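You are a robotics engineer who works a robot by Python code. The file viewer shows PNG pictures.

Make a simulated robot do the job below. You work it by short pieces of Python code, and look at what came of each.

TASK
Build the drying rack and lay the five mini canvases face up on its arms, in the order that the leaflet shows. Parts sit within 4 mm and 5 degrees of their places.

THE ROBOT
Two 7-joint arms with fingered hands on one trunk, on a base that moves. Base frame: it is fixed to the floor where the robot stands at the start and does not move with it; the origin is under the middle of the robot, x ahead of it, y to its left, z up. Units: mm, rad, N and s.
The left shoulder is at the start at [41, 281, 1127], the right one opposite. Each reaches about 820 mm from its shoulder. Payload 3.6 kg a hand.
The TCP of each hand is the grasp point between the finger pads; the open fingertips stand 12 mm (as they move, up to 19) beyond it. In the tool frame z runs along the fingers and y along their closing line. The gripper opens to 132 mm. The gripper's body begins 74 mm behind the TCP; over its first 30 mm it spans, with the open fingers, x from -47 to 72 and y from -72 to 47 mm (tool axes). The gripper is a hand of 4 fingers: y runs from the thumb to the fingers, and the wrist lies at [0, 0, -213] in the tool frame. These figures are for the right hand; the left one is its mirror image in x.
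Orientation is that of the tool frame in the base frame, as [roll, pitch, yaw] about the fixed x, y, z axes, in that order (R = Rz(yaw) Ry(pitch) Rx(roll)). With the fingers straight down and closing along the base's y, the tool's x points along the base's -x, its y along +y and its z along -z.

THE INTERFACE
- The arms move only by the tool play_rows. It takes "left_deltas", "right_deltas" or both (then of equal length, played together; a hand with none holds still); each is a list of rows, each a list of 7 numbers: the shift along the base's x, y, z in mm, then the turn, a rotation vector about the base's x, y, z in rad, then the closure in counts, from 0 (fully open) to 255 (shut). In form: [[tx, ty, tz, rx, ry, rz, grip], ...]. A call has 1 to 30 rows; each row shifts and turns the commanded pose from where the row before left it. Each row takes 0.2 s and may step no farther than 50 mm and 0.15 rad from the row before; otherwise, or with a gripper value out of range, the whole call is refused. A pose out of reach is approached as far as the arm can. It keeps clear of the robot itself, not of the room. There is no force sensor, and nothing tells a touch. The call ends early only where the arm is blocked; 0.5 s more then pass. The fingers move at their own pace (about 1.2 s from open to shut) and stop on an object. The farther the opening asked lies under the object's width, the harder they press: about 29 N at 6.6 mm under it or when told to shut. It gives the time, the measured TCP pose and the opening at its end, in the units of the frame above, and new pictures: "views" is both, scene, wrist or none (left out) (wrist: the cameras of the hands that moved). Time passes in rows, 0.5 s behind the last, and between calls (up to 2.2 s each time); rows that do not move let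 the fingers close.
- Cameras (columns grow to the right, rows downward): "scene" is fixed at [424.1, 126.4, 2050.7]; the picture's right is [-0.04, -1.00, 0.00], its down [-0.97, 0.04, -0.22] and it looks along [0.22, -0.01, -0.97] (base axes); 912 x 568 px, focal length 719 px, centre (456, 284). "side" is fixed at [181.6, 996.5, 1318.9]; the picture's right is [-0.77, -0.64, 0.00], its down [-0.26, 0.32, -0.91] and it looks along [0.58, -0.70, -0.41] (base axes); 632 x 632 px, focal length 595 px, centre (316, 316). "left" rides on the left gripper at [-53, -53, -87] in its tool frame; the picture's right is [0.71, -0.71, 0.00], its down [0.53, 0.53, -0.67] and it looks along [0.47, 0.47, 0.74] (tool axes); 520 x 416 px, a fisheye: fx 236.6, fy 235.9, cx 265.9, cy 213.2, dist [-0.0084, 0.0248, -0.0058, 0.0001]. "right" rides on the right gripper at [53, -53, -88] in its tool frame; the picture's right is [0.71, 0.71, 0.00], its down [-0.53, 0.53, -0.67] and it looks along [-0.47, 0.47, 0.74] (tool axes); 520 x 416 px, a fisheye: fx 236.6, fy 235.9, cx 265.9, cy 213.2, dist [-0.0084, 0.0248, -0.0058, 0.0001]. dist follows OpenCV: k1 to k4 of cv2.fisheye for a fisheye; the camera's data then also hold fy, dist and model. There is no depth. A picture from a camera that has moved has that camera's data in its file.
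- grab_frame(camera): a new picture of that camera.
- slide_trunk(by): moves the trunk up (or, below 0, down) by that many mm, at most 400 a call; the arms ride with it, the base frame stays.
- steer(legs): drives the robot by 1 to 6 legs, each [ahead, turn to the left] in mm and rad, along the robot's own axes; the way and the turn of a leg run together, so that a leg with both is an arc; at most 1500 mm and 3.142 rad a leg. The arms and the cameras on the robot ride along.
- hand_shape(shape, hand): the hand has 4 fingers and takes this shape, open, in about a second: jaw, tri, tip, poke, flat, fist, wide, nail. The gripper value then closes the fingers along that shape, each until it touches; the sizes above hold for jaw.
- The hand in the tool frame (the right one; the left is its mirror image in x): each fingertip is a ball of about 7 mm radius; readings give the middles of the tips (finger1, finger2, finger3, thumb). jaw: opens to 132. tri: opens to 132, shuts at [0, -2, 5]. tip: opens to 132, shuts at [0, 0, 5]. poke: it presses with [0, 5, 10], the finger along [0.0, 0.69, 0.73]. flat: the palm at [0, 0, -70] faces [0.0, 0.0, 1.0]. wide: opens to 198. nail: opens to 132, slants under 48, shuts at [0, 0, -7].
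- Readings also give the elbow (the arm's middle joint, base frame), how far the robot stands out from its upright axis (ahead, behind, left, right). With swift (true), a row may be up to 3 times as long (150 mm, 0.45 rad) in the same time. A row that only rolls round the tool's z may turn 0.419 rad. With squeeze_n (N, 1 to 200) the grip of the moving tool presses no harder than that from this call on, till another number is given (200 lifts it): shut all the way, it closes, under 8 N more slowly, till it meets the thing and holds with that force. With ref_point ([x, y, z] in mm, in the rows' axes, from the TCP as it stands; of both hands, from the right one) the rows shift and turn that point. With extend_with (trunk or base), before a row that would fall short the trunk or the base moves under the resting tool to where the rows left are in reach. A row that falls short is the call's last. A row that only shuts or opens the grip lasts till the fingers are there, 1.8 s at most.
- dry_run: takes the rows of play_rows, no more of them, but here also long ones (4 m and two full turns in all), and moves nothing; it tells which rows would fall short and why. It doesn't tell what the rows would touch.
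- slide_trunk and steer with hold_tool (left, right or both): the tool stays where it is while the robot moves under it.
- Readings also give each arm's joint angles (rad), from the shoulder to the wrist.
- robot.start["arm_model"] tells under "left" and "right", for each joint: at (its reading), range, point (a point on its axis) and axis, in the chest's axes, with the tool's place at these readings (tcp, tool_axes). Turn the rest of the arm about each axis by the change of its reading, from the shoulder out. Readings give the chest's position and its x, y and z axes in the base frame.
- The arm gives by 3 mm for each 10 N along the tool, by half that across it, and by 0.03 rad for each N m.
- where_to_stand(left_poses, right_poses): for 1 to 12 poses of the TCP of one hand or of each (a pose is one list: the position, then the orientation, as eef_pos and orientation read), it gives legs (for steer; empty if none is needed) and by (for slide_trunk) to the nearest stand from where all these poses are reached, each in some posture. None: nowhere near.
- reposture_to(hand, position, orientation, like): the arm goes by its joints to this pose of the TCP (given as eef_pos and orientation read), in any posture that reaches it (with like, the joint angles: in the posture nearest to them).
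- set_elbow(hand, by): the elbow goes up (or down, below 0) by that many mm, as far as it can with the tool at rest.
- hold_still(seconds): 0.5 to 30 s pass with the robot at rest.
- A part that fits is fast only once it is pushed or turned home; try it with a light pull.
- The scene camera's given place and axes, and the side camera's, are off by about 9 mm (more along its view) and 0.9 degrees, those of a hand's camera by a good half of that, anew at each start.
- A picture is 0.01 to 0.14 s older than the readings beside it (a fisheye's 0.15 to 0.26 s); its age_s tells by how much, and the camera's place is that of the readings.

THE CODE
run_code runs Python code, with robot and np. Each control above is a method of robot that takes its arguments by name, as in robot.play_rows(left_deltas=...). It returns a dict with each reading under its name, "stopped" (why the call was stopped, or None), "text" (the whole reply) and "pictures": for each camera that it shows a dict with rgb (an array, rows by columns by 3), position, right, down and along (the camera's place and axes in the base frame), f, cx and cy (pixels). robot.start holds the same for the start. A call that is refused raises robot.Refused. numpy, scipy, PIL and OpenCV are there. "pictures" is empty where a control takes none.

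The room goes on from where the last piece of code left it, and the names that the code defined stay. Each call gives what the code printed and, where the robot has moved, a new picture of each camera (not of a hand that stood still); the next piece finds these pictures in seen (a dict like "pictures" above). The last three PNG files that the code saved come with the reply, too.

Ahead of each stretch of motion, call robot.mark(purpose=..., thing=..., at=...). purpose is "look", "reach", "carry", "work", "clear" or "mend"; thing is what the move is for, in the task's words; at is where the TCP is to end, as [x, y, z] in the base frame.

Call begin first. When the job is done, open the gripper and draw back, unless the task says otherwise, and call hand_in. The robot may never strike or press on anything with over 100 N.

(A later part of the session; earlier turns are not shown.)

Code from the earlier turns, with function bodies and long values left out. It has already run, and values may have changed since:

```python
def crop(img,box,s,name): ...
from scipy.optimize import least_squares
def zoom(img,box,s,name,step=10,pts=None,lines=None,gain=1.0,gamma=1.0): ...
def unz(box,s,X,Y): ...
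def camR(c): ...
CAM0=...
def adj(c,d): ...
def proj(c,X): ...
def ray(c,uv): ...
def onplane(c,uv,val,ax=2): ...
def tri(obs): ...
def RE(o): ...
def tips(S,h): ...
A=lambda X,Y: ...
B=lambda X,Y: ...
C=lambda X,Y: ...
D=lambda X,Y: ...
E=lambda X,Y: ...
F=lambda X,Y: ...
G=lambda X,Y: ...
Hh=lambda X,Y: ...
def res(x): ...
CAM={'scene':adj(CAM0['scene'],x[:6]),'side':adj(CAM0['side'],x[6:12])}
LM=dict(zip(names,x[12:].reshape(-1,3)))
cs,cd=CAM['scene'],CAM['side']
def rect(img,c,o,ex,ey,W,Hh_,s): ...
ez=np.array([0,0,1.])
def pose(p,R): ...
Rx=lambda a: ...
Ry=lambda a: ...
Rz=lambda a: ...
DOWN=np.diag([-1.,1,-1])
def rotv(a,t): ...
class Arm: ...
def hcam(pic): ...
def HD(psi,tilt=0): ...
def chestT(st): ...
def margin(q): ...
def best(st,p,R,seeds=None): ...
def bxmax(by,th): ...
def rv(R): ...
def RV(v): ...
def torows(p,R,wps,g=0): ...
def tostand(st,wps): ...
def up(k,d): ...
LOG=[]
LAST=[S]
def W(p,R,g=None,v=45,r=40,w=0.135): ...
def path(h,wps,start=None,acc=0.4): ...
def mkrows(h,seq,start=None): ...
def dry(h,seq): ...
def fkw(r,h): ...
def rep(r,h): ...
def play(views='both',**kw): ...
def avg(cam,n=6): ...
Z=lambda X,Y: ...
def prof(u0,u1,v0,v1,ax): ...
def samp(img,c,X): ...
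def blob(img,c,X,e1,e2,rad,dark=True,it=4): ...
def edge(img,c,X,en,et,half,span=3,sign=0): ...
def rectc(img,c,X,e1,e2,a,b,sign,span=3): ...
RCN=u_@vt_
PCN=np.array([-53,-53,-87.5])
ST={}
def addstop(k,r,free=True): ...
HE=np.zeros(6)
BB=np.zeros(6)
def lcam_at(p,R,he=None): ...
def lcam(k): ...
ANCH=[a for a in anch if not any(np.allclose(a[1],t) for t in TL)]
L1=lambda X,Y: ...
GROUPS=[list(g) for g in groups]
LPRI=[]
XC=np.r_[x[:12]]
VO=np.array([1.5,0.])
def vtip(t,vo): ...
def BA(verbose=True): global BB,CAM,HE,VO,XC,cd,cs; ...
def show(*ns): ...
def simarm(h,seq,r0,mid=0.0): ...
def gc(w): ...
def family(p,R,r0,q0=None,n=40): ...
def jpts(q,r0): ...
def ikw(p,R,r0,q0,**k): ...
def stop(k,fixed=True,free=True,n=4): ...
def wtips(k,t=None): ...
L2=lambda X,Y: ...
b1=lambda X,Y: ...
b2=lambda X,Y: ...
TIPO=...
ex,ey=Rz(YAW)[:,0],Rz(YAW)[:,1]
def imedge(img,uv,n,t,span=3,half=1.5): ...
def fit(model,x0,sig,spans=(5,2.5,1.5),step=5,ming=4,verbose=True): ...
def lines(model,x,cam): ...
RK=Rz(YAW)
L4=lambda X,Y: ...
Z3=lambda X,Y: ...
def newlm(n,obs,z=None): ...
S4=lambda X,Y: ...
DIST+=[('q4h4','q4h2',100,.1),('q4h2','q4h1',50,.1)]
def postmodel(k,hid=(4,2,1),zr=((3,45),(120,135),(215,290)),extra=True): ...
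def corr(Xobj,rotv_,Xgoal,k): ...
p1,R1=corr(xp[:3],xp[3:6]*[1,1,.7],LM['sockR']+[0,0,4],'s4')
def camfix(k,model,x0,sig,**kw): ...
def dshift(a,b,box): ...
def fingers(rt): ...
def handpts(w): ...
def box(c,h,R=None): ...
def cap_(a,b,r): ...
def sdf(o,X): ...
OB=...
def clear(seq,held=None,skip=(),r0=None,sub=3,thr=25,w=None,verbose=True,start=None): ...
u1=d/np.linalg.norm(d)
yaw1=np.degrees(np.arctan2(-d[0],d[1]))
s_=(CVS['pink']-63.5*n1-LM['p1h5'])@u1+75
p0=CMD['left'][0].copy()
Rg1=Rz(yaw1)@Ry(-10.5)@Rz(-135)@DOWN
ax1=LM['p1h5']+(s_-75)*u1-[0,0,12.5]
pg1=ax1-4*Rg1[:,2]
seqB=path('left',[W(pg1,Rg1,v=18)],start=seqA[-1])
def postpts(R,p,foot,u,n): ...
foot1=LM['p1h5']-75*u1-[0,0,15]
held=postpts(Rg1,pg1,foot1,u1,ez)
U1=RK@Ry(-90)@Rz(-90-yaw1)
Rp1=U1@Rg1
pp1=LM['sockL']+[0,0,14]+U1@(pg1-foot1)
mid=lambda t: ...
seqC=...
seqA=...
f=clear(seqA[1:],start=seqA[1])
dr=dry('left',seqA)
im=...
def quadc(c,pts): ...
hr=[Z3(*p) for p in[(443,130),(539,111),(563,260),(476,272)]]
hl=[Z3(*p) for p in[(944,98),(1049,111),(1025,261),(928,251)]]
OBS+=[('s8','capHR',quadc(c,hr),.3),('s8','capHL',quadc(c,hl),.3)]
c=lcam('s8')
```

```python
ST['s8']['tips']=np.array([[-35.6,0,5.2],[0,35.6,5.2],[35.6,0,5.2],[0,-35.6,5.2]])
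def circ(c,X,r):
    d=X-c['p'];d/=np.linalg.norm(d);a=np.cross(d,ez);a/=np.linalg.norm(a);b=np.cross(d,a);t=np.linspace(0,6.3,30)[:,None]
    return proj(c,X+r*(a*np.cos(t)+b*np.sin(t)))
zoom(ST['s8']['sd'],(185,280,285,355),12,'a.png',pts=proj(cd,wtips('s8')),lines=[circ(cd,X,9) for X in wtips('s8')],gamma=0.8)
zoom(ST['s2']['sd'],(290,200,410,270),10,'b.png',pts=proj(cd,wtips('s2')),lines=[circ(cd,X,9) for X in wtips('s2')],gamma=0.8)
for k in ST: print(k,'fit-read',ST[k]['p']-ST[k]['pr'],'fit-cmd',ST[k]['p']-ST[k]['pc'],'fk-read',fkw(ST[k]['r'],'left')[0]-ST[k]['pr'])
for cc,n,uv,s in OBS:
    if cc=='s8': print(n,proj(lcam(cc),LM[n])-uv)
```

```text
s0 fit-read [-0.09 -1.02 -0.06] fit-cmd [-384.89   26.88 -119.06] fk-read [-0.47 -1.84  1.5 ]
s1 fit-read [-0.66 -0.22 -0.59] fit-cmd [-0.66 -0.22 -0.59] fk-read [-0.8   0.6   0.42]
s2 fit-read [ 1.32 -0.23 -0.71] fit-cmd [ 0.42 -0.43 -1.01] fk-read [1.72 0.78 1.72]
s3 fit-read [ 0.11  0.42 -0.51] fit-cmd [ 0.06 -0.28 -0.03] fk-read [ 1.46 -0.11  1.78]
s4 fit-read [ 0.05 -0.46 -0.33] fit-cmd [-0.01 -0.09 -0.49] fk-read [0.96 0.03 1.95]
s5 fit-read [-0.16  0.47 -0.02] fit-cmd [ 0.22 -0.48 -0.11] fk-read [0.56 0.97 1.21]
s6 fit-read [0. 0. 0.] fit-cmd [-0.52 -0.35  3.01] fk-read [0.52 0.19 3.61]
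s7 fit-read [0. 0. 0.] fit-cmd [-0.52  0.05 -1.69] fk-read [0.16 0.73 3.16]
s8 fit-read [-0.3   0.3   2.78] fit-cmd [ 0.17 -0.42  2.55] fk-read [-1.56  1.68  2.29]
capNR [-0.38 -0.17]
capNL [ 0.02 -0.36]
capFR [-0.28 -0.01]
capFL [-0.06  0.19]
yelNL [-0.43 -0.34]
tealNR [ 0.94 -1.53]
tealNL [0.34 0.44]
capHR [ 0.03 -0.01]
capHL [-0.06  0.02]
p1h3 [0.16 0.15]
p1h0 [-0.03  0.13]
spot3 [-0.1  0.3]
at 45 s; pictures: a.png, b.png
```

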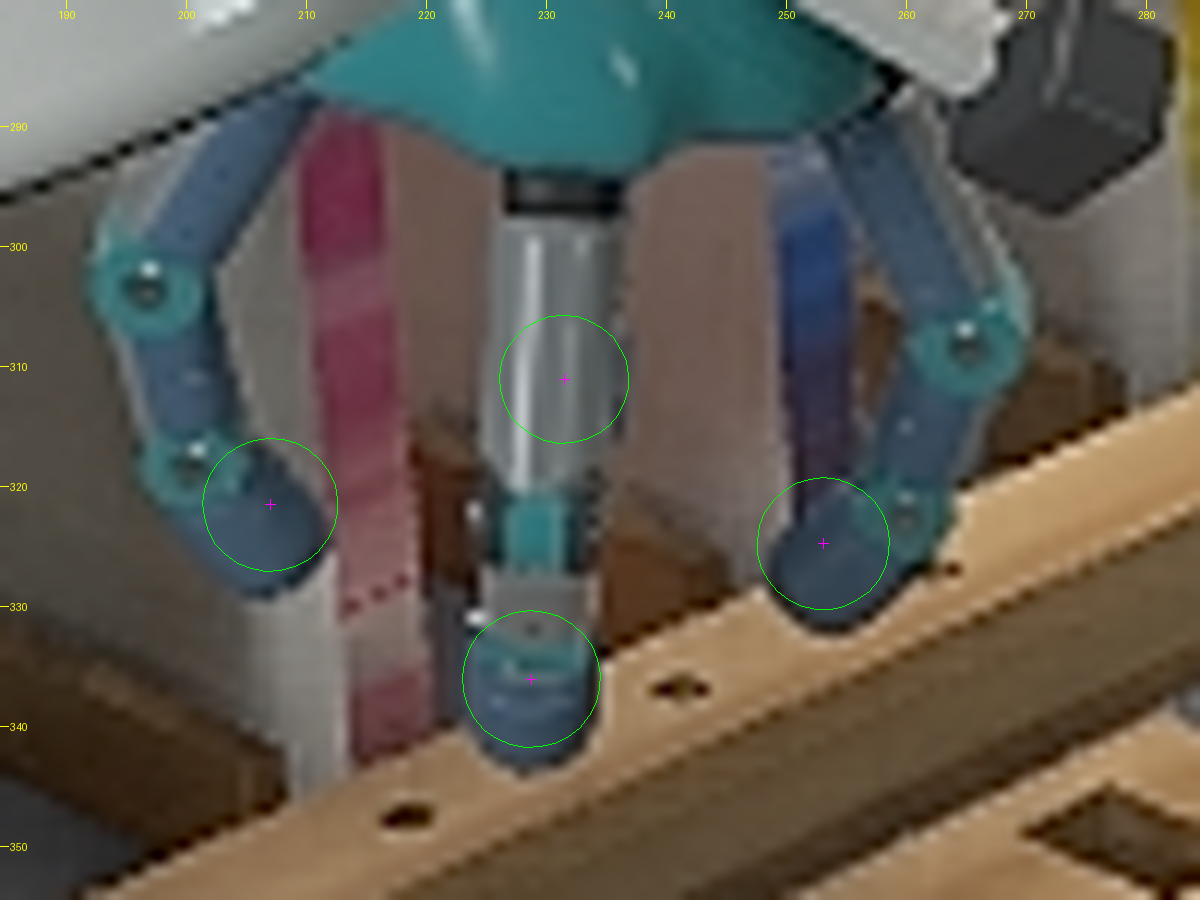

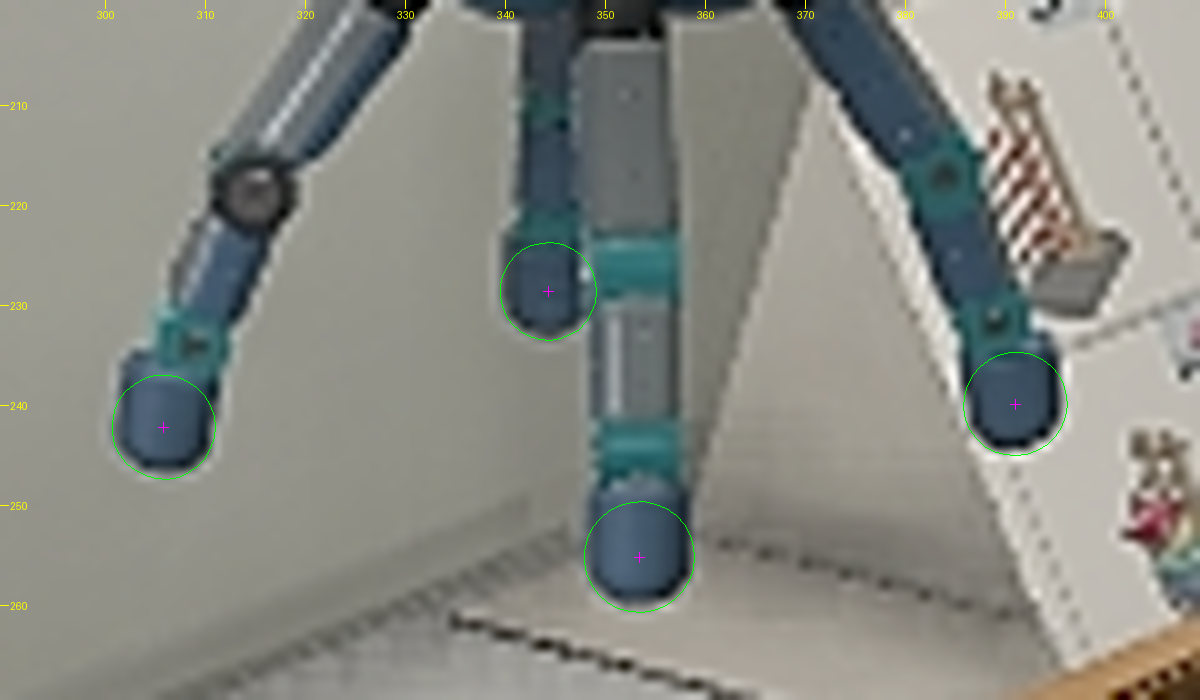

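```python
INT=np.zeros(8)
def lcam_at(p,R,he=None,it=None):
    he=HE if he is None else he;it=INT if it is None else it
    return dict(p=p+R@(PCN+he[:3]),R=RCN@RV(he[3:]).T@R.T,f=236.6*(1+it[0]),fy=235.9*(1+it[0]+it[1]),cx=265.4+it[2],cy=212.7+it[3],dist=np.array([-0.0084+it[4],0.0248+it[5],-0.0058,0.0001]))
ISIG=np.array([.015,.004,3,3,.02,.01,.004,.004])
def BA(verbose=True):
    global XC,HE,BB,VO,CAM,cs,cd,INT
    used={o[0] for o in OBS}|{t[1] for t in TIPO}
    ks=[k for k in ST if k in used];ns=list(LM);ix={n:i for i,n in enumerate(ns)};o=34;o2=o+6*len(ks)
    byc={}
    for c,n,uv,s in OBS: byc.setdefault(c,[]).append((ix[n],uv,s))
    byc={c:(np.array([a[0] for a in v]),np.array([a[1] for a in v]),np.array([a[2] for a in v])[:,None]) for c,v in byc.items()}
    gi=[[ix[k] for k in g] for g in GROUPS]
    def unpack(x):
        cams={'scene':adj(CAM0['scene'],x[:6]),'side':adj(CAM0['side'],x[6:12])};ps={}
        cams['scene']['f']*=1+x[32];cams['side']['f']*=1+x[33]
        for i,k in enumerate(ks):
            d=x[o+6*i:o+6*i+6];ps[k]=(ST[k]['pr']+d[:3],RV(d[3:])@ST[k]['Rr']);cams[k]=lcam_at(*ps[k],x[12:18],x[26:34])
        return cams,ps,x[o2:].reshape(-1,3)
    def res(x):
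        cams,ps,X=unpack(x);r=[]
        for c,(ii,uv,s) in byc.items(): r.append(((proj(cams[c],X[ii])-uv)/s).ravel())
        for c,k,i,uv,s in TIPO: r.append((proj(cams[c],ps[k][0]+ps[k][1]@vtip(ST[k]['tips'][i],x[24:26]))-uv)/s)
        for c,T,uv in ANCH: r.append((proj(cams[c],T)-uv)/1.5)
        for g in gi: r.append((X[g,2]-X[g,2].mean())/0.1)
        for a,b,d,s in DIST: r.append([(np.linalg.norm(X[ix[a]]-X[ix[b]])-d)/s])
        for f in LPRI: r.append(np.atleast_1d(f(lambda n:X[ix[n]],ps)))
        for i in(0,6): r+= [x[i:i+3]/7,x[i+3:i+6]/0.01]
        r+=[x[12:15]/4,x[15:18]/0.007,x[18:21]/2,x[21:24]/0.004,(x[24:26]-[1.5,-1])/1.0,x[26:34]/ISIG]
        for i,k in enumerate(ks):
            d=x[o+6*i:o+6*i+6];r+=[d[:3]/0.7,d[3:]/0.002]
            if ST[k]['free']: r+=[(ps[k][0]-ST[k]['pc']-x[18:21])/0.4,(rv(ST[k]['Rc'].T@ps[k][1])-x[21:24])/0.003]
        return np.concatenate(r)
    x0=np.r_[XC,HE,BB,VO,INT,np.concatenate([np.r_[ST[k]['p']-ST[k]['pr'],rv(ST[k]['R']@ST[k]['Rr'].T)] for k in ks]),np.array([LM[n] for n in ns]).ravel()]
    sol=least_squares(res,x0,x_scale='jac',loss='soft_l1',f_scale=2.5,max_nfev=12);x=sol.x
    cams,ps,X=unpack(x);XC=x[:12];HE=x[12:18];BB=x[18:24];VO=x[24:26];INT=x[26:34];cs,cd=cams['scene'],cams['side'];CAM={'scene':cs,'side':cd}
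    for k in ks: ST[k]['p'],ST[k]['R']=ps[k]
    for n in ns: LM[n]=X[ix[n]]
    sd=np.sqrt(np.diag(np.linalg.inv(sol.jac.T@sol.jac)));BA.sd={n:sd[o2+3*ix[n]:o2+3*ix[n]+3] for n in ns}
    if verbose:
        print('cost',round(sol.cost,1),'n',len(sol.fun)-len(x),'HE',HE[:3],1000*HE[3:],'sd',sd[12:15],'BB',BB[:3],1000*BB[3:],'VO',VO,'\nINT/sig',INT/ISIG,'sd',sd[26:34]/ISIG)
        for c,n,uv,s in OBS:
            e=proj(cams[c],LM[n])-uv
            if np.abs(e).max()>2.5*s: print('  out',c,n,e)
        for c,k,i,uv,s in TIPO:
            e=proj(cams[c],ps[k][0]+ps[k][1]@vtip(ST[k]['tips'][i],VO))-uv
            if np.abs(e).max()>2*s: print('  tip',c,k,i,e)
        for k in ks[-6:]: print(' ',k,'fit-read',ST[k]['p']-ST[k]['pr'],'fit-cmd',ST[k]['p']-ST[k]['pc'] if ST[k]['free'] else '')
b3=lambda X,Y:unz((185,280),12,X,Y)
print(proj(cd,wtips('s8')))
o_=np.argsort(proj(cd,wtips('s8'))[:,0]);print(o_)
TIPO+=[('side','s8',o_[0],b3(265,532),.5),('side','s8',o_[1],b3(531,706),.5),('side','s8',o_[3],b3(830,567),.5)]
BA();show('sockL','sockR','p1h3','capHL','matNL','baseNL')
```

```text
[[253.12 324.81]
 [231.5  311.11]
 [207.04 321.58]
 [228.78 336.09]]
[2 3 1 0]
cost 89.9 n 288 HE [ 0.62  5.63 -0.79] [ 4.94 -0.87  4.73] sd [0.4  0.53 0.61] BB [ 0.17 -0.23  0.07] [ 0.47 -0.55 -0.75] VO [ 1.99 -1.17] 
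INT/sig [ 0.56  0.09  0.15 -0.17 -0.58  0.31 -0.1  -0.48] sd [0.22 0.37 0.35 0.28 0.34 0.51 0.77 0.72]
  out side capFR [-1.04  0.25]
  out s2 sRnl [-1.01 -0.1 ]
  tip s0 s0 3 [-3.54 -1.5 ]
  tip side s8 2 [ 0.08 -1.35]
  tip side s8 3 [-0.18 -1.2 ]
  tip side s8 0 [-0.6  -1.04]
  s0 fit-read [-0.07 -0.7   0.22] fit-cmd 
  s1 fit-read [-0.7  -0.4  -0.58] fit-cmd 
  s2 fit-read [ 1.01  0.08 -0.4 ] fit-cmd [ 0.11 -0.12 -0.7 ]
  s3 fit-read [ 0.15  0.45 -0.4 ] fit-cmd [ 0.11 -0.25  0.08]
  s4 fit-read [ 0.3  -0.58  0.04] fit-cmd [ 0.23 -0.2  -0.12]
  s8 fit-read [-0.23  0.37  1.62] fit-cmd [ 0.24 -0.35  1.4 ]
sockL [767.77  91.69 889.24] +- [0.52 0.48 0.58]
sockR [764.15   1.8  889.23] +- [0.52 0.48 0.58]
p1h3 [862.73 440.17 858.  ] +- [0.5  0.44 0.59]
capHL [803.05 452.26 841.43] +- [0.49 0.44 0.61]
matNL [547.34 649.59 827.05] +- [0.73 0.77 0.84]
baseNL [580.6  163.18 848.31] +- [0.6  0.64 0.71]
at 45 s; pictures: none, as the robot has not moved
```

```python
def vtip(t,vo):
    rt=np.linalg.norm(t[:2]);n=np.r_[t[:2]/rt,0];s=np.radians(np.interp(rt,[7,36,73],[55,48,-5]))
    dors=n*np.cos(s)+ez*np.sin(s);al=-n*np.sin(s)+ez*np.cos(s);return t+dors*vo[0]+al*vo[1]
def fingers(rt):
    k=[7,35.6,73];pip=(np.interp(rt,k,[39,55.5,62]),np.interp(rt,k,[-25,-31,-35]));dip=(np.interp(rt,k,[19,47,72]),np.interp(rt,k,[-3,-4,-8]))
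    ch=np.array([(34,-76),pip,dip,(rt,5)]);o=[]
    for i in range(3):
        for t in np.linspace(0,1,7 if i<2 else 4): o.append([*(ch[i]+(ch[i+1]-ch[i])*t),9 if i<1 else 8 if i<2 else 8-t])
    return np.array(o)
BA(False);print(HE,ST['s8']['p']-ST['s8']['pc'])
SC=(LM['sockL']+LM['sockR'])/2
OB['cap']=box((LM['capHL']+LM['capHR'])/2-[0,0,7],[25,75,7],Rz(-1.8));OB['post1']=box(LM['p1h3']-[0,0,15],[15,173,15],Rz(yaw1))
ax1=LM['p1h5']+(s_-75)*u1-[0,0,12.5];pg1=ax1-4*Rg1[:,2]-(ST['s8']['p']-ST['s8']['pc'])*0.5;print(pg1)
seqB=path('left',[W(pg1-16*Rg1[:,2],Rg1,gc(53),v=18,r=2),W(pg1,Rg1,gc(52),v=10)]);f=clear(seqB)
```

```text
[ 0.76  5.57 -0.74  0.   -0.    0.01] [ 0.25 -0.42  1.69]
[861.6  419.79 848.74]
rows 6 {('hand', 'pink'): (6.6, 5), ('hand', 'post1'): (-0.3, 3), ('hand', 'cap'): (-2.0, 5), ('hand', 'table'): (5.9, 5), ('arm', 'pink'): (58.7, 5)} 
 margins [1.38 1.36 2.12 0.83 1.81 0.6  2.74] ikerr 0.0 qend [ 0.26  1.15 -0.45  1.57  1.01 -1.3   0.24] elbow [ 652.  646. 1119.]
at 45 s; pictures: none, as the robot has not moved
```

```python
Rg1=Rz(yaw1)@Ry(-8.5)@Rz(-135)@DOWN
ax1=LM['p1h5']+(s_-75)*u1-[0,0,11.3];pg1=ax1-4*Rg1[:,2]+[0,0.3,-0.5];print(pg1)
seqB=path('left',[W(pg1-18*Rg1[:,2],Rg1,gc(54.5),v=18,r=2),W(pg1,Rg1,gc(53),v=10)]);f=clear(seqB)
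r=play(left=seqB+[(pg1,Rg1,255)]);print(r['left_fingertips'])
c,im=stop('s9')
zoom(im,(0,0,520,416),3,'a.png',step=50,pts=list(proj(c,np.array([LM[k] for k in LM if k[:2] in('p1','ca')]))),gamma=0.8)
```

```text
[861.86 419.87 850.31]
rows 6 {('hand', 'pink'): (3.3, 5), ('hand', 'post1'): (0.7, 3), ('hand', 'cap'): (0.2, 5), ('hand', 'table'): (8.2, 5), ('arm', 'pink'): (57.2, 5)} 
 margins [1.38 1.36 2.12 0.83 1.8  0.6  2.74] ikerr 0.0 qend [ 0.28  1.15 -0.45  1.54  1.05 -1.32  0.21] elbow [ 654.  643. 1120.]
log 9 rows 7
left t 47.1 stop None cmd [861.86 419.87 850.31] read-cmd [1.24 0.03 0.89] rot mrad [-2.08  1.76 -3.03] w 44.0
  cam in cmd tool [-52.18 -52.28 -87.57] fk-cmd [-0.68  1.24  1.3 ]
  q [ 0.25  1.12 -0.39  1.54  1.02 -1.36  0.18] elbow [650.6, 643.7, 1112.6] chest [190.2, 315.6, 1242.3]
[[-27.0, 0.1, 4.3], [0.4, 26.7, 4.3], [26.3, -0.4, 4.5], [-0.2, -26.8, 4.0]]
at 47 s; pictures: scene, left, side, a.png
```

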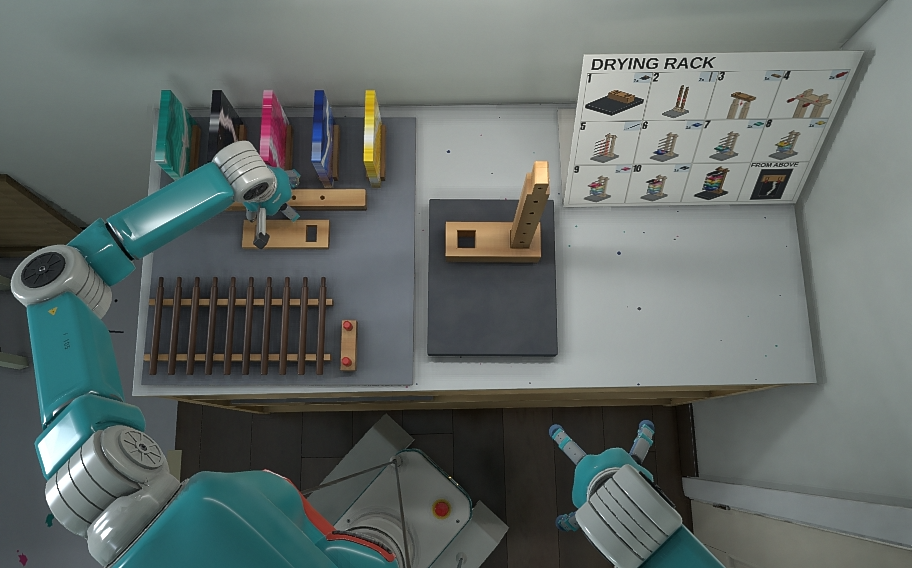

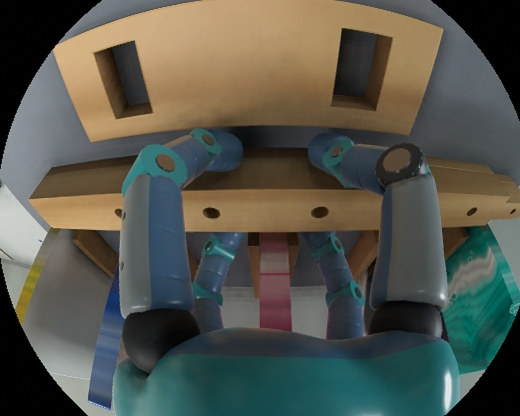

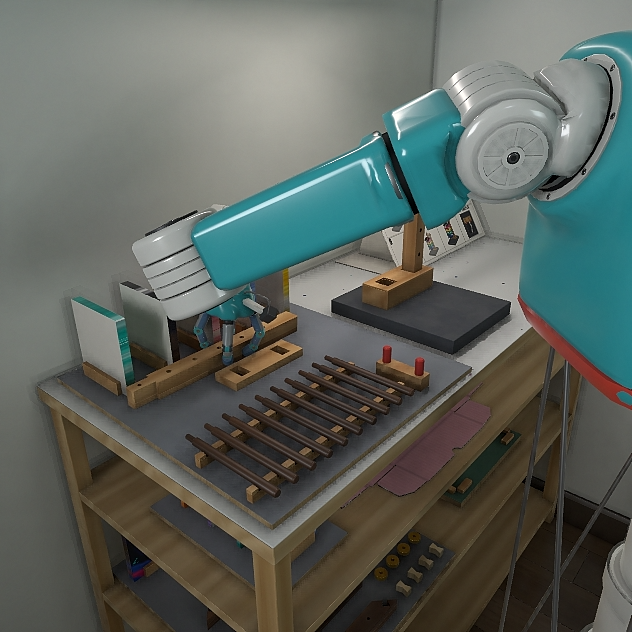

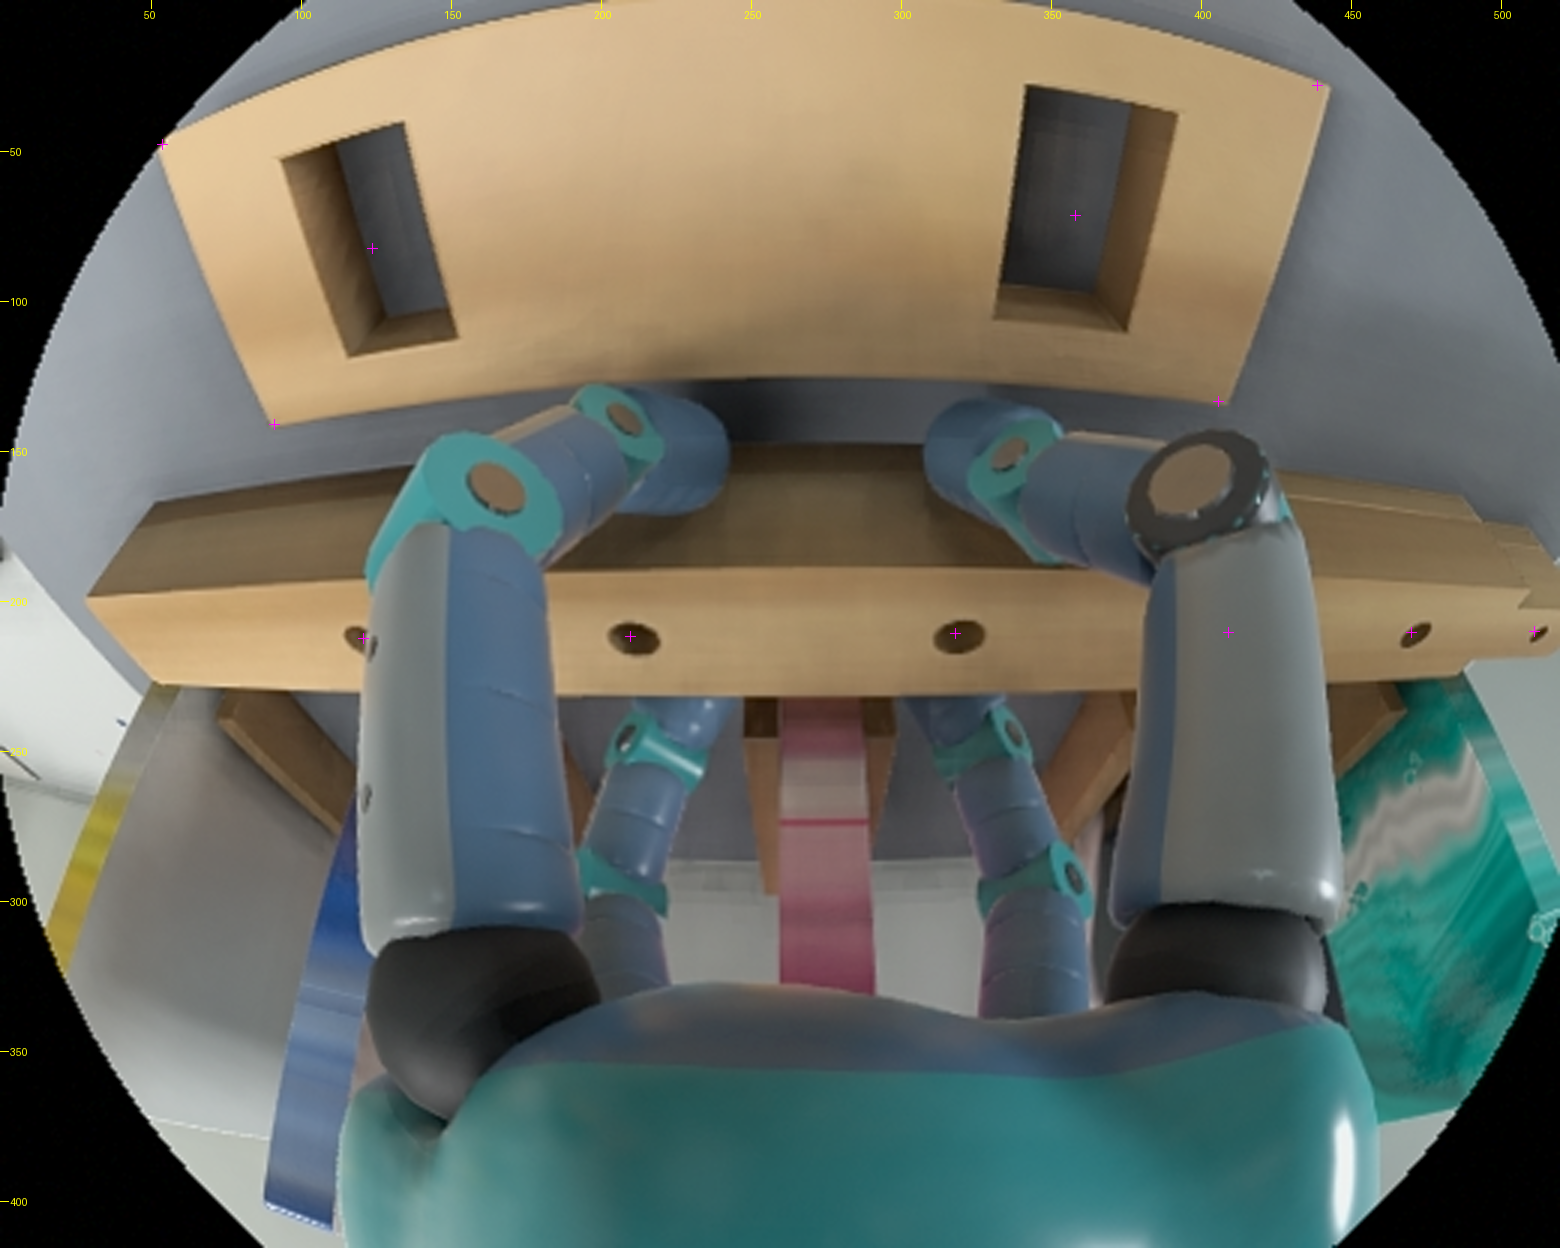

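```python
g_=robot.grab_frame(camera='left');print(g_['text'],g_['taken'],g_['pictures']['left']['age_s'],seen['left']['age_s'],LAST[0]['pictures']['left']['age_s'])
im2=avg('left')['rgb']
for nm,a in(('ret',LAST[0]['pictures']['left']['rgb']),('avg',ST['s9']['img']),('seen',seen['left']['rgb'])): print(nm,np.abs(a.astype(float)-im2).mean(),dshift(a,im2,(80,20,420,120)))
print('s8 ret vs avg',dshift(LOG[8]['r']['pictures']['left']['rgb'],ST['s8']['img'],(300,20,400,110)),'s4',dshift(LOG[3]['r']['pictures']['left']['rgb'],ST['s4']['img'],(20,150,60,270)))
foot1=LM['p1h5']-75*u1-[0,0,15];held=postpts(Rg1,pg1,foot1,u1,ez)
U1=RK@Ry(-90)@Rz(-90-yaw1);Rp1=U1@Rg1;pp1=LM['sockL']+[0,0,14]+U1@(pg1-foot1);print(pp1)
mid=lambda t:RV(t*rv(U1))@Rg1
seqC=path('left',[W(pg1+[-18,0,55],Rg1,v=25,r=25),W([810,335,1000],Rz(-8)@mid(.3),r=70),W([785,175,1070],Rz(-14)@mid(.8),r=60),W(pp1+[0,0,15],Rp1,r=15),W(pp1,Rp1,v=15)])
f2=clear(seqC,held=held,w=45,skip=('post1',));print(dry('left',seqC+path('left',[W(pp1-[0,0,57],Rp1)],start=seqC[-1])))
```

```text
taken  0.224 0.224 0.224
ret 6.69305041913215 [-0.  0.]
avg 1.1777536365877712 [-0.  0.]
seen 5.5478596523668635 [-0.  0.]
s8 ret vs avg [-0. -0.] s4 [0. 0.]
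[ 760.68   92.55 1057.98]
rows 21 {('hand', 'table'): (11.6, 0), ('hand', 'cap'): (3.9, 0), ('hand', 'pink'): (4.3, 0), ('held', 'table'): (4.5, 0), ('held', 'cap'): (15.5, 1), ('held', 'teal'): (10.4, 4), ('held', 'black'): (12.3, 5), ('held', 'pink'): (14.0, 0), ('held', 'blue'): (14.2, 0), ('held', 'yel'): (16.0, 0), ('hand', 'blue'): (23.7, 3), ('held', 'block'): (14.6, 20)} 
 margins [1.4  1.02 1.02 0.36 1.78 0.03 2.57] ikerr 0.0 qend [ 1.17  0.61 -1.54  1.73 -0.21 -1.97 -0.43] elbow [ 683.  369. 1160.]
every row is in reach
at 47 s; pictures: scene, side
```

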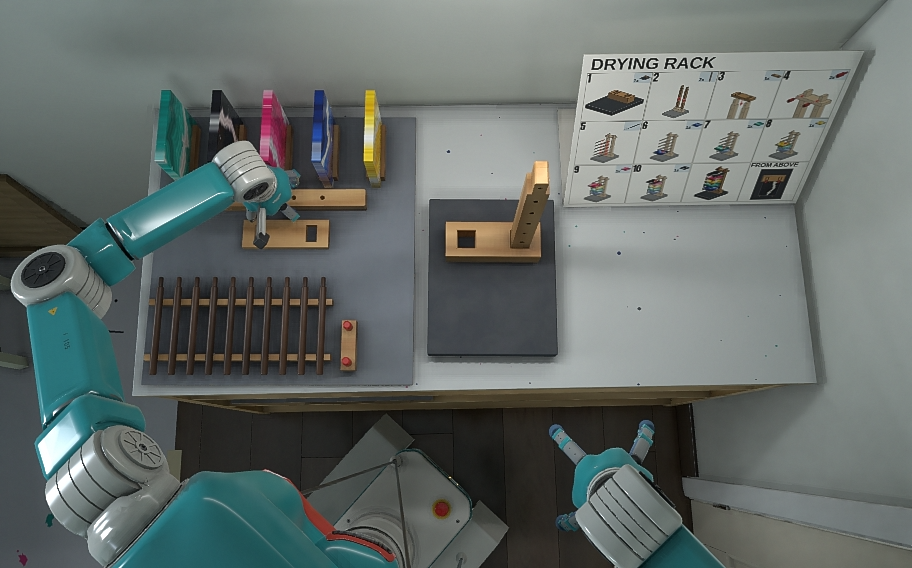

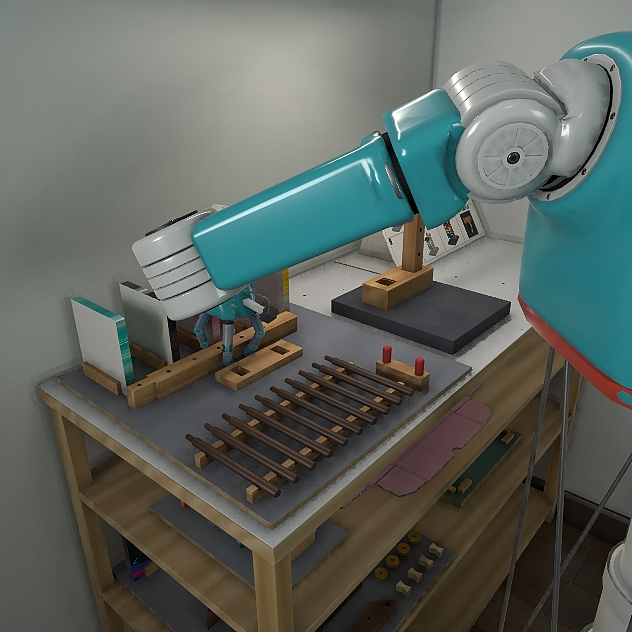

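```python
robot.mark(purpose='carry',thing='second post',at=[float(v) for v in pp1-[0,0,54]])
c9=lcam('s9')
for k,p in dict(capNL=(1331,88),capFR=(271,427),capFL=(1227,405)).items(): OBS.append(('s9',k,Z3(*p),0.5))
OBS+=[('s9','capHR',quadc(c9,[Z3(*p) for p in[(279,159),(404,121),(458,337),(348,357)]]),.3),('s9','capHL',quadc(c9,[Z3(*p) for p in[(1025,84),(1179,112),(1128,332),(993,318)]]),.3)]
r=play(left=seqC+[seqC[-1]]);print(r['left_fingertips'])
c,im=stop('s10')
zoom(im,(0,0,520,416),3,'a.png',step=50,pts=list(proj(c,np.array([LM[k] for k in LM if k[:2] in('so','bl','ba','sR','sp')]))),gamma=0.8)
zoom(ST['s10']['sd'],(350,200,450,320),9,'b.png',gamma=0.8)
zoom(ST['s10']['sc'],(430,130,570,290),7,'c.png',gamma=0.8)
```

```text
log 10 rows 22
left t 52.0 stop None cmd [ 760.68   92.55 1057.98] read-cmd [ 0.62  0.25 -0.48] rot mrad [-2.53  0.62 -1.34] w 43.4
  cam in cmd tool [-53.49 -53.37 -86.35] fk-cmd [-0.75  0.22  2.89]
  q [ 1.14  0.62 -1.5   1.75 -0.25 -1.97 -0.46] elbow [683.0, 370.9, 1154.8] chest [190.3, 314.4, 1244.5]
[[-27.0, 0.1, 4.3], [-0.6, 26.1, 4.2], [26.3, -0.4, 4.5], [0.8, -25.8, 3.7]]
at 52 s; pictures: scene, left, side, a.png, b.png, c.png
```

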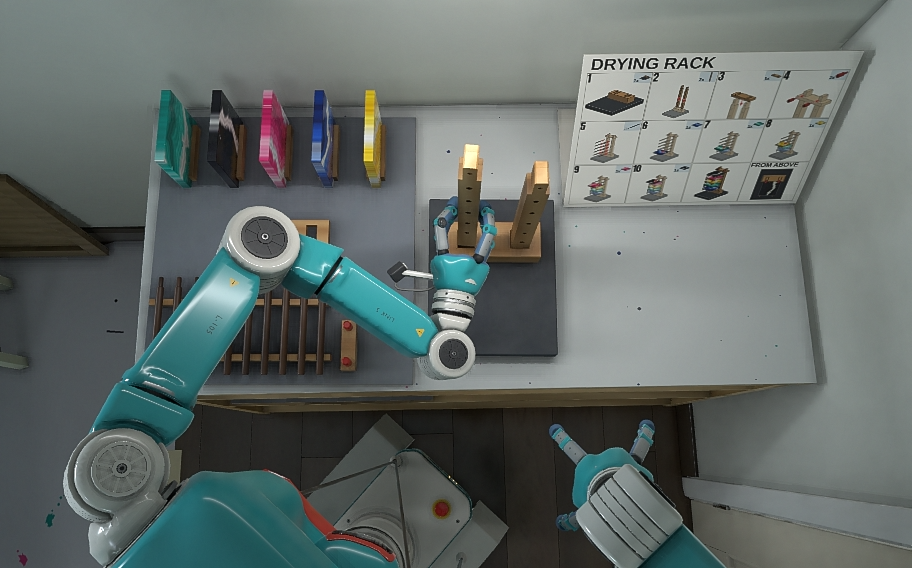

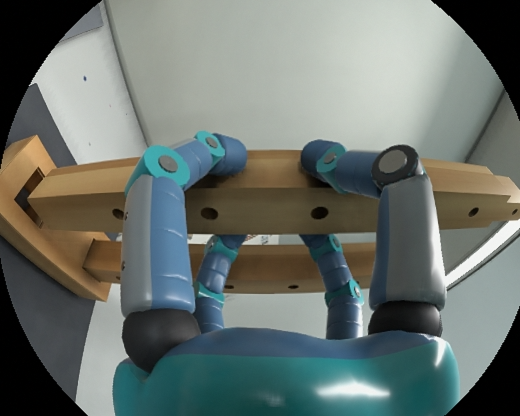

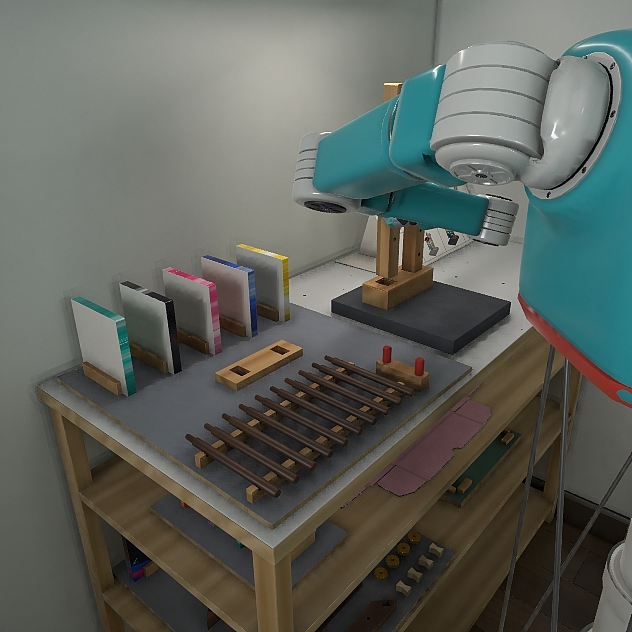

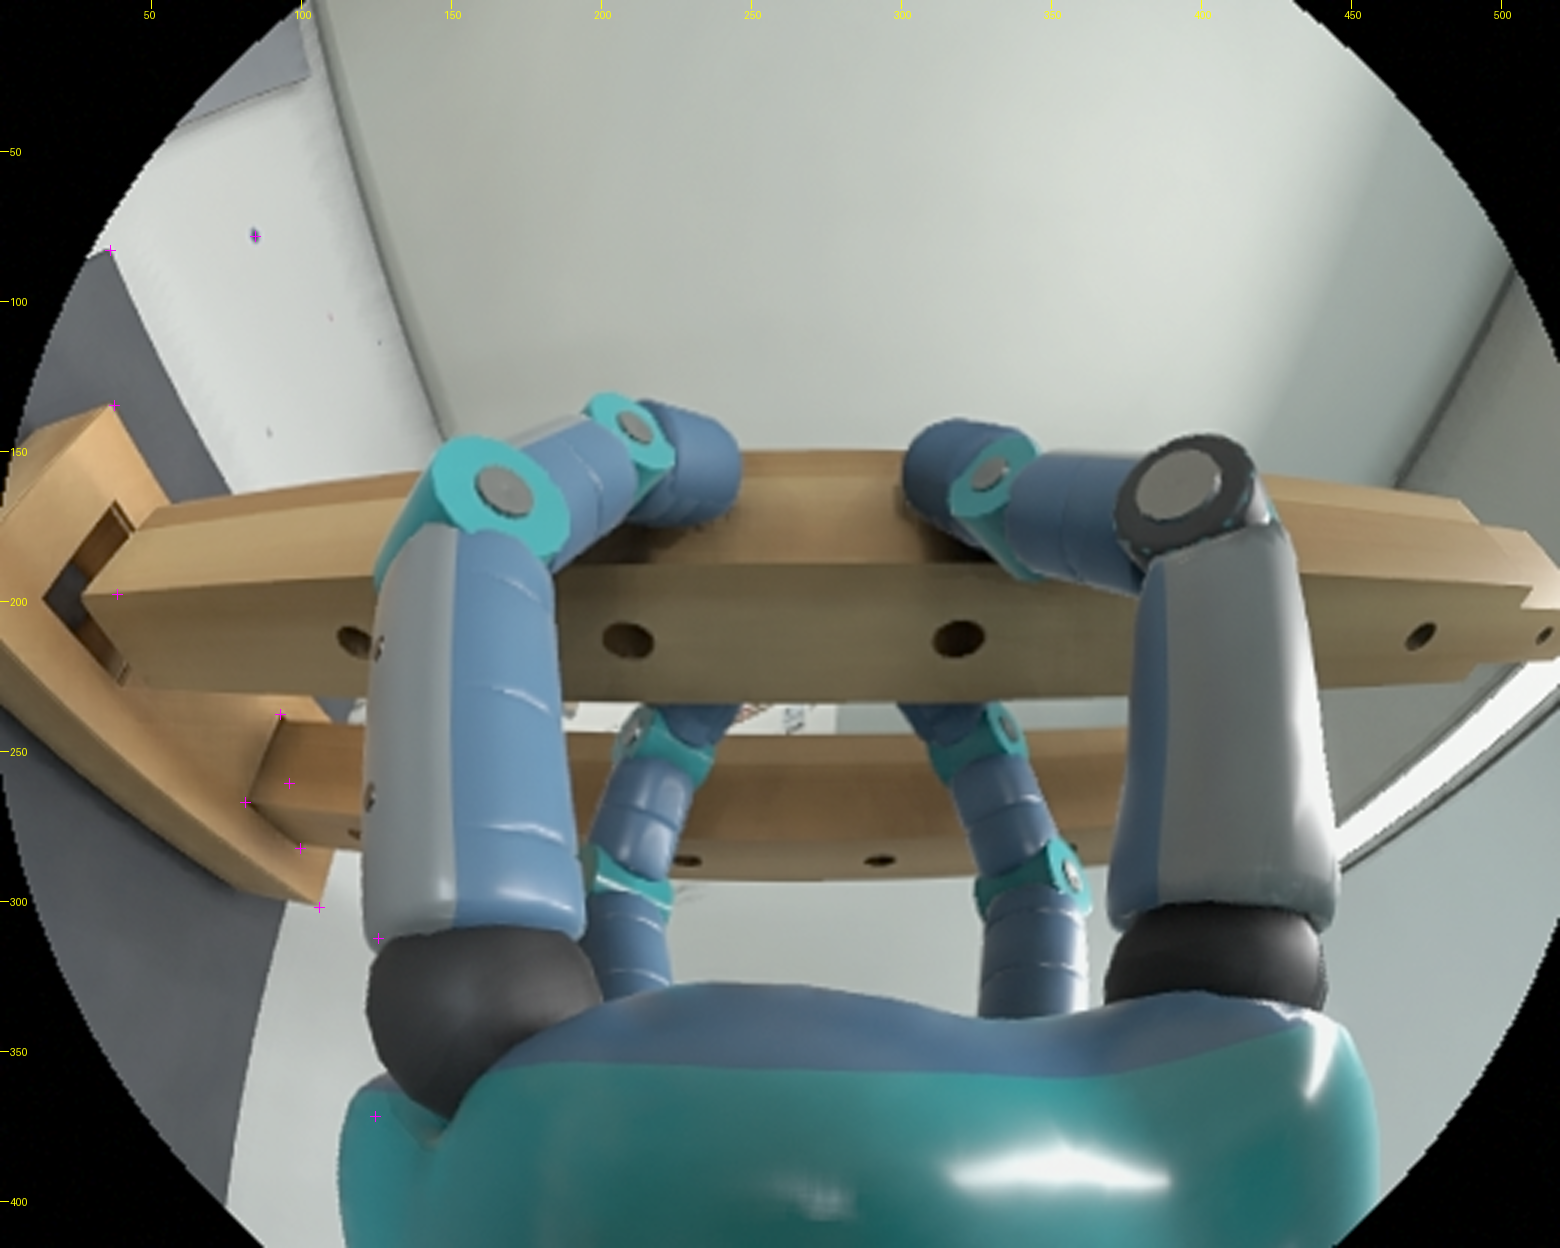

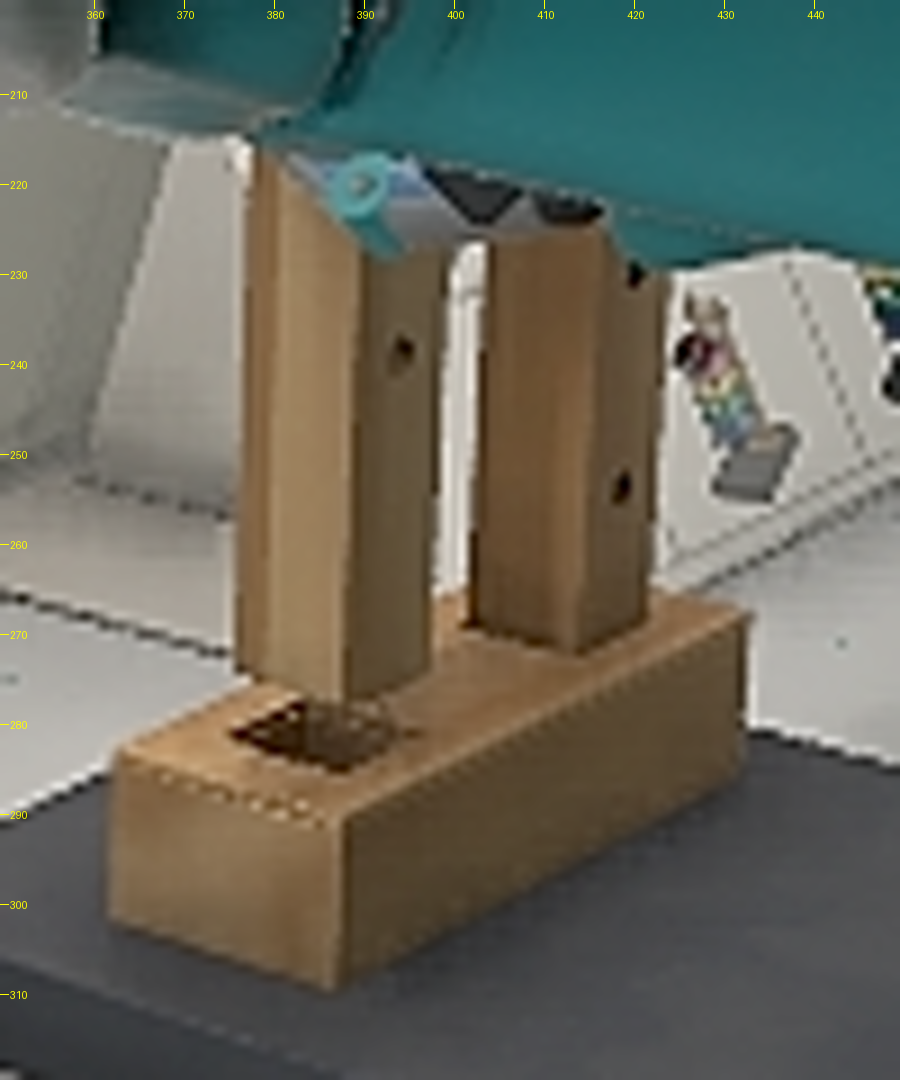

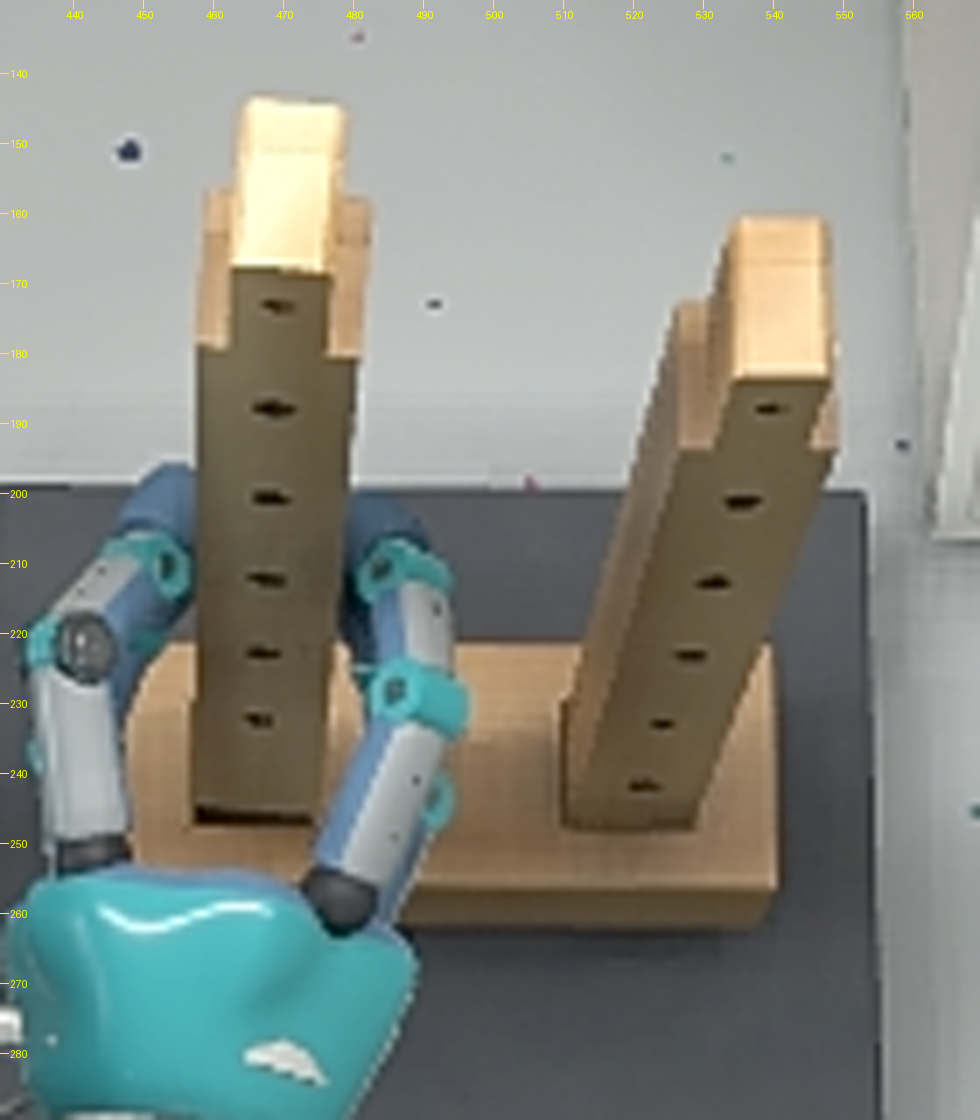

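```python
ST['s8']['free']=False;ST['s8']['pr']=ST['s8']['pr']+[0,0,1.6]
for k,p in dict(baseFL=(110,249),blkFL=(112,403),blkNR=(321,904),sRnl=(247,800),sRfl=(280,714)).items(): OBS.append(('s10',k,Z3(*p),0.5))
OBS.append(('s10','spot3',blob(im,c,LM['spot3'],ex,ey,9),.3))
newlm('sLnl',[('s2',L2(381,860),.4),('s10',Z3(42,597),.4),('scene',A(293,467),.5)]);newlm('sLfl',[('s2',L2(588,860),.4),('s10',Z3(115,499),.4),('scene',A(295,319),.5)]);newlm('sLnr',[('s2',L2(388,1011),.4),('s10',Z3(121,686),.5),('scene',A(445,468),.5)])
GROUPS[1]+=['sLnl','sLfl','sLnr'];LPRI.append(lambda L,ps:((L('sLfl')+L('sLnr'))/2-L('sockL'))/0.1)
S10=lambda X,Y:unz((430,130),7,X,Y)
for j,(a,b) in {4:((628,640),(262,653)),3:((959,638),(266,579)),1:((1421,635),(273,408))}.items():
    X=tri([(c,Z3(*a)),(cs,S10(*b))]);newlm(f'q10h{j}',[('s10',blob(im,c,onplane(c,Z3(*a),X[0],0),ey,ez,7),.2),('scene',S10(*b),.4)])
DIST+=[('q10h4','q10h3',50,.1),('q10h3','q10h1',100,.1)]
BA();show('sockL','sockR','q10h4','q10h1','capHL','capHR')
c=lcam('s10')
m0=postmodel('s10',zr=((3,60),(140,165),(250,295)),extra=False);m0.h={j:[o[2] for o in OBS if o[0]=='s10' and o[1]==f'q10h{j}'][0] for j in(4,3,1)}
def m(x):
    sg,pt=m0(x);R=RV(x[3:6])@RK;T=lambda *v:x[:3]+R@np.array(v,float);k='s10'
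    for xy in((-15,15),(-15,-15),(15,15)): sg.append((cd,ST[k]['sd'],T(*xy,12),T(*xy,80),.5))
    for xy in((-15,15),(-15,-15)): sg.append((cs,ST[k]['sc'],T(*xy,200),T(*xy,295),.4))
    for s in(-1,1): sg.append((cs,ST[k]['sc'],T(-12,9*s,345),T(12,9*s,345),.4))
    return sg,pt
x0=np.r_[LM['q10h4']+15*ex-[0,0,125],0,0,-.06,1]
xp=fit(m,x0,[5,5,5,.05,.05,.1,2]);print('foot-socket',(xp[:3]-LM['sockL'])@RK,'tilt mrad',1000*xp[3:6],1000*fit.sd[3:6])
zoom(im,(0,100,520,300),3,'a.png',step=50,lines=lines(m,xp,m(xp)[0][0][0]),gamma=0.8)
```

```text
cost 75.3 n 336 HE [0.82 6.1  0.06] [ 1.86 -1.55  6.4 ] sd [0.36 0.45 0.46] BB [ 0.42 -0.15 -0.13] [ 0.41 -0.34  0.36] VO [ 2.04 -1.63] 
INT/sig [ 0.23 -0.2  -0.17 -0.1  -0.33  0.22  0.01 -0.31] sd [0.19 0.35 0.33 0.26 0.29 0.41 0.77 0.71]
  s2 fit-read [ 1.22  0.13 -0.21] fit-cmd [ 0.32 -0.07 -0.51]
  s3 fit-read [ 0.28  0.52 -0.45] fit-cmd [ 0.24 -0.18  0.03]
  s4 fit-read [ 0.55 -0.34 -0.07] fit-cmd [ 0.49  0.04 -0.23]
  s8 fit-read [-0.44  0.63  1.69] fit-cmd 
  s9 fit-read [-0.55 -0.34 -0.79] fit-cmd [ 0.69 -0.31  0.1 ]
  s10 fit-read [-0.25 -0.47  0.42] fit-cmd [ 0.37 -0.22 -0.06]
sockL [767.98  92.12 889.81] +- [0.42 0.42 0.47]
sockR [764.46   2.18 889.82] +- [0.46 0.42 0.47]
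q10h4 [ 751.97   93.51 1028.33] +- [0.51 0.56 0.49]
q10h1 [ 751.55   94.7  1178.32] +- [0.5  0.51 0.5 ]
capHL [803.09 452.48 842.38] +- [0.43 0.39 0.49]
capHR [800.39 362.53 842.38] +- [0.42 0.39 0.49]
seg res 0.0/0.1 -0.1/0.4 0.1/0.2 0.1/0.1 0.1/0.1 0.0/0.1 -0.1/0.1 -0.0/0.1 -0.1/0.1 -0.7/0.0 -0.4/0.0 0.2/0.2 0.1/0.2 0.1/0.2 -0.4/0.1 -0.1/0.2 1.3/0.3 -0.5/0.3
pt res [[0.1, 0.3], [-0.0, 0.2], [-0.3, 0.1]]
x [767.32  90.29 903.37  -0.01  -0.    -0.08   0.08] 
sd [0.24 0.26 0.07 0.   0.   0.   0.74]
foot-socket [-0.59 -1.86 13.55] tilt mrad [ -8.69  -3.2  -82.13] [1.21 1.21 2.32]
at 52 s; pictures: a.png
```

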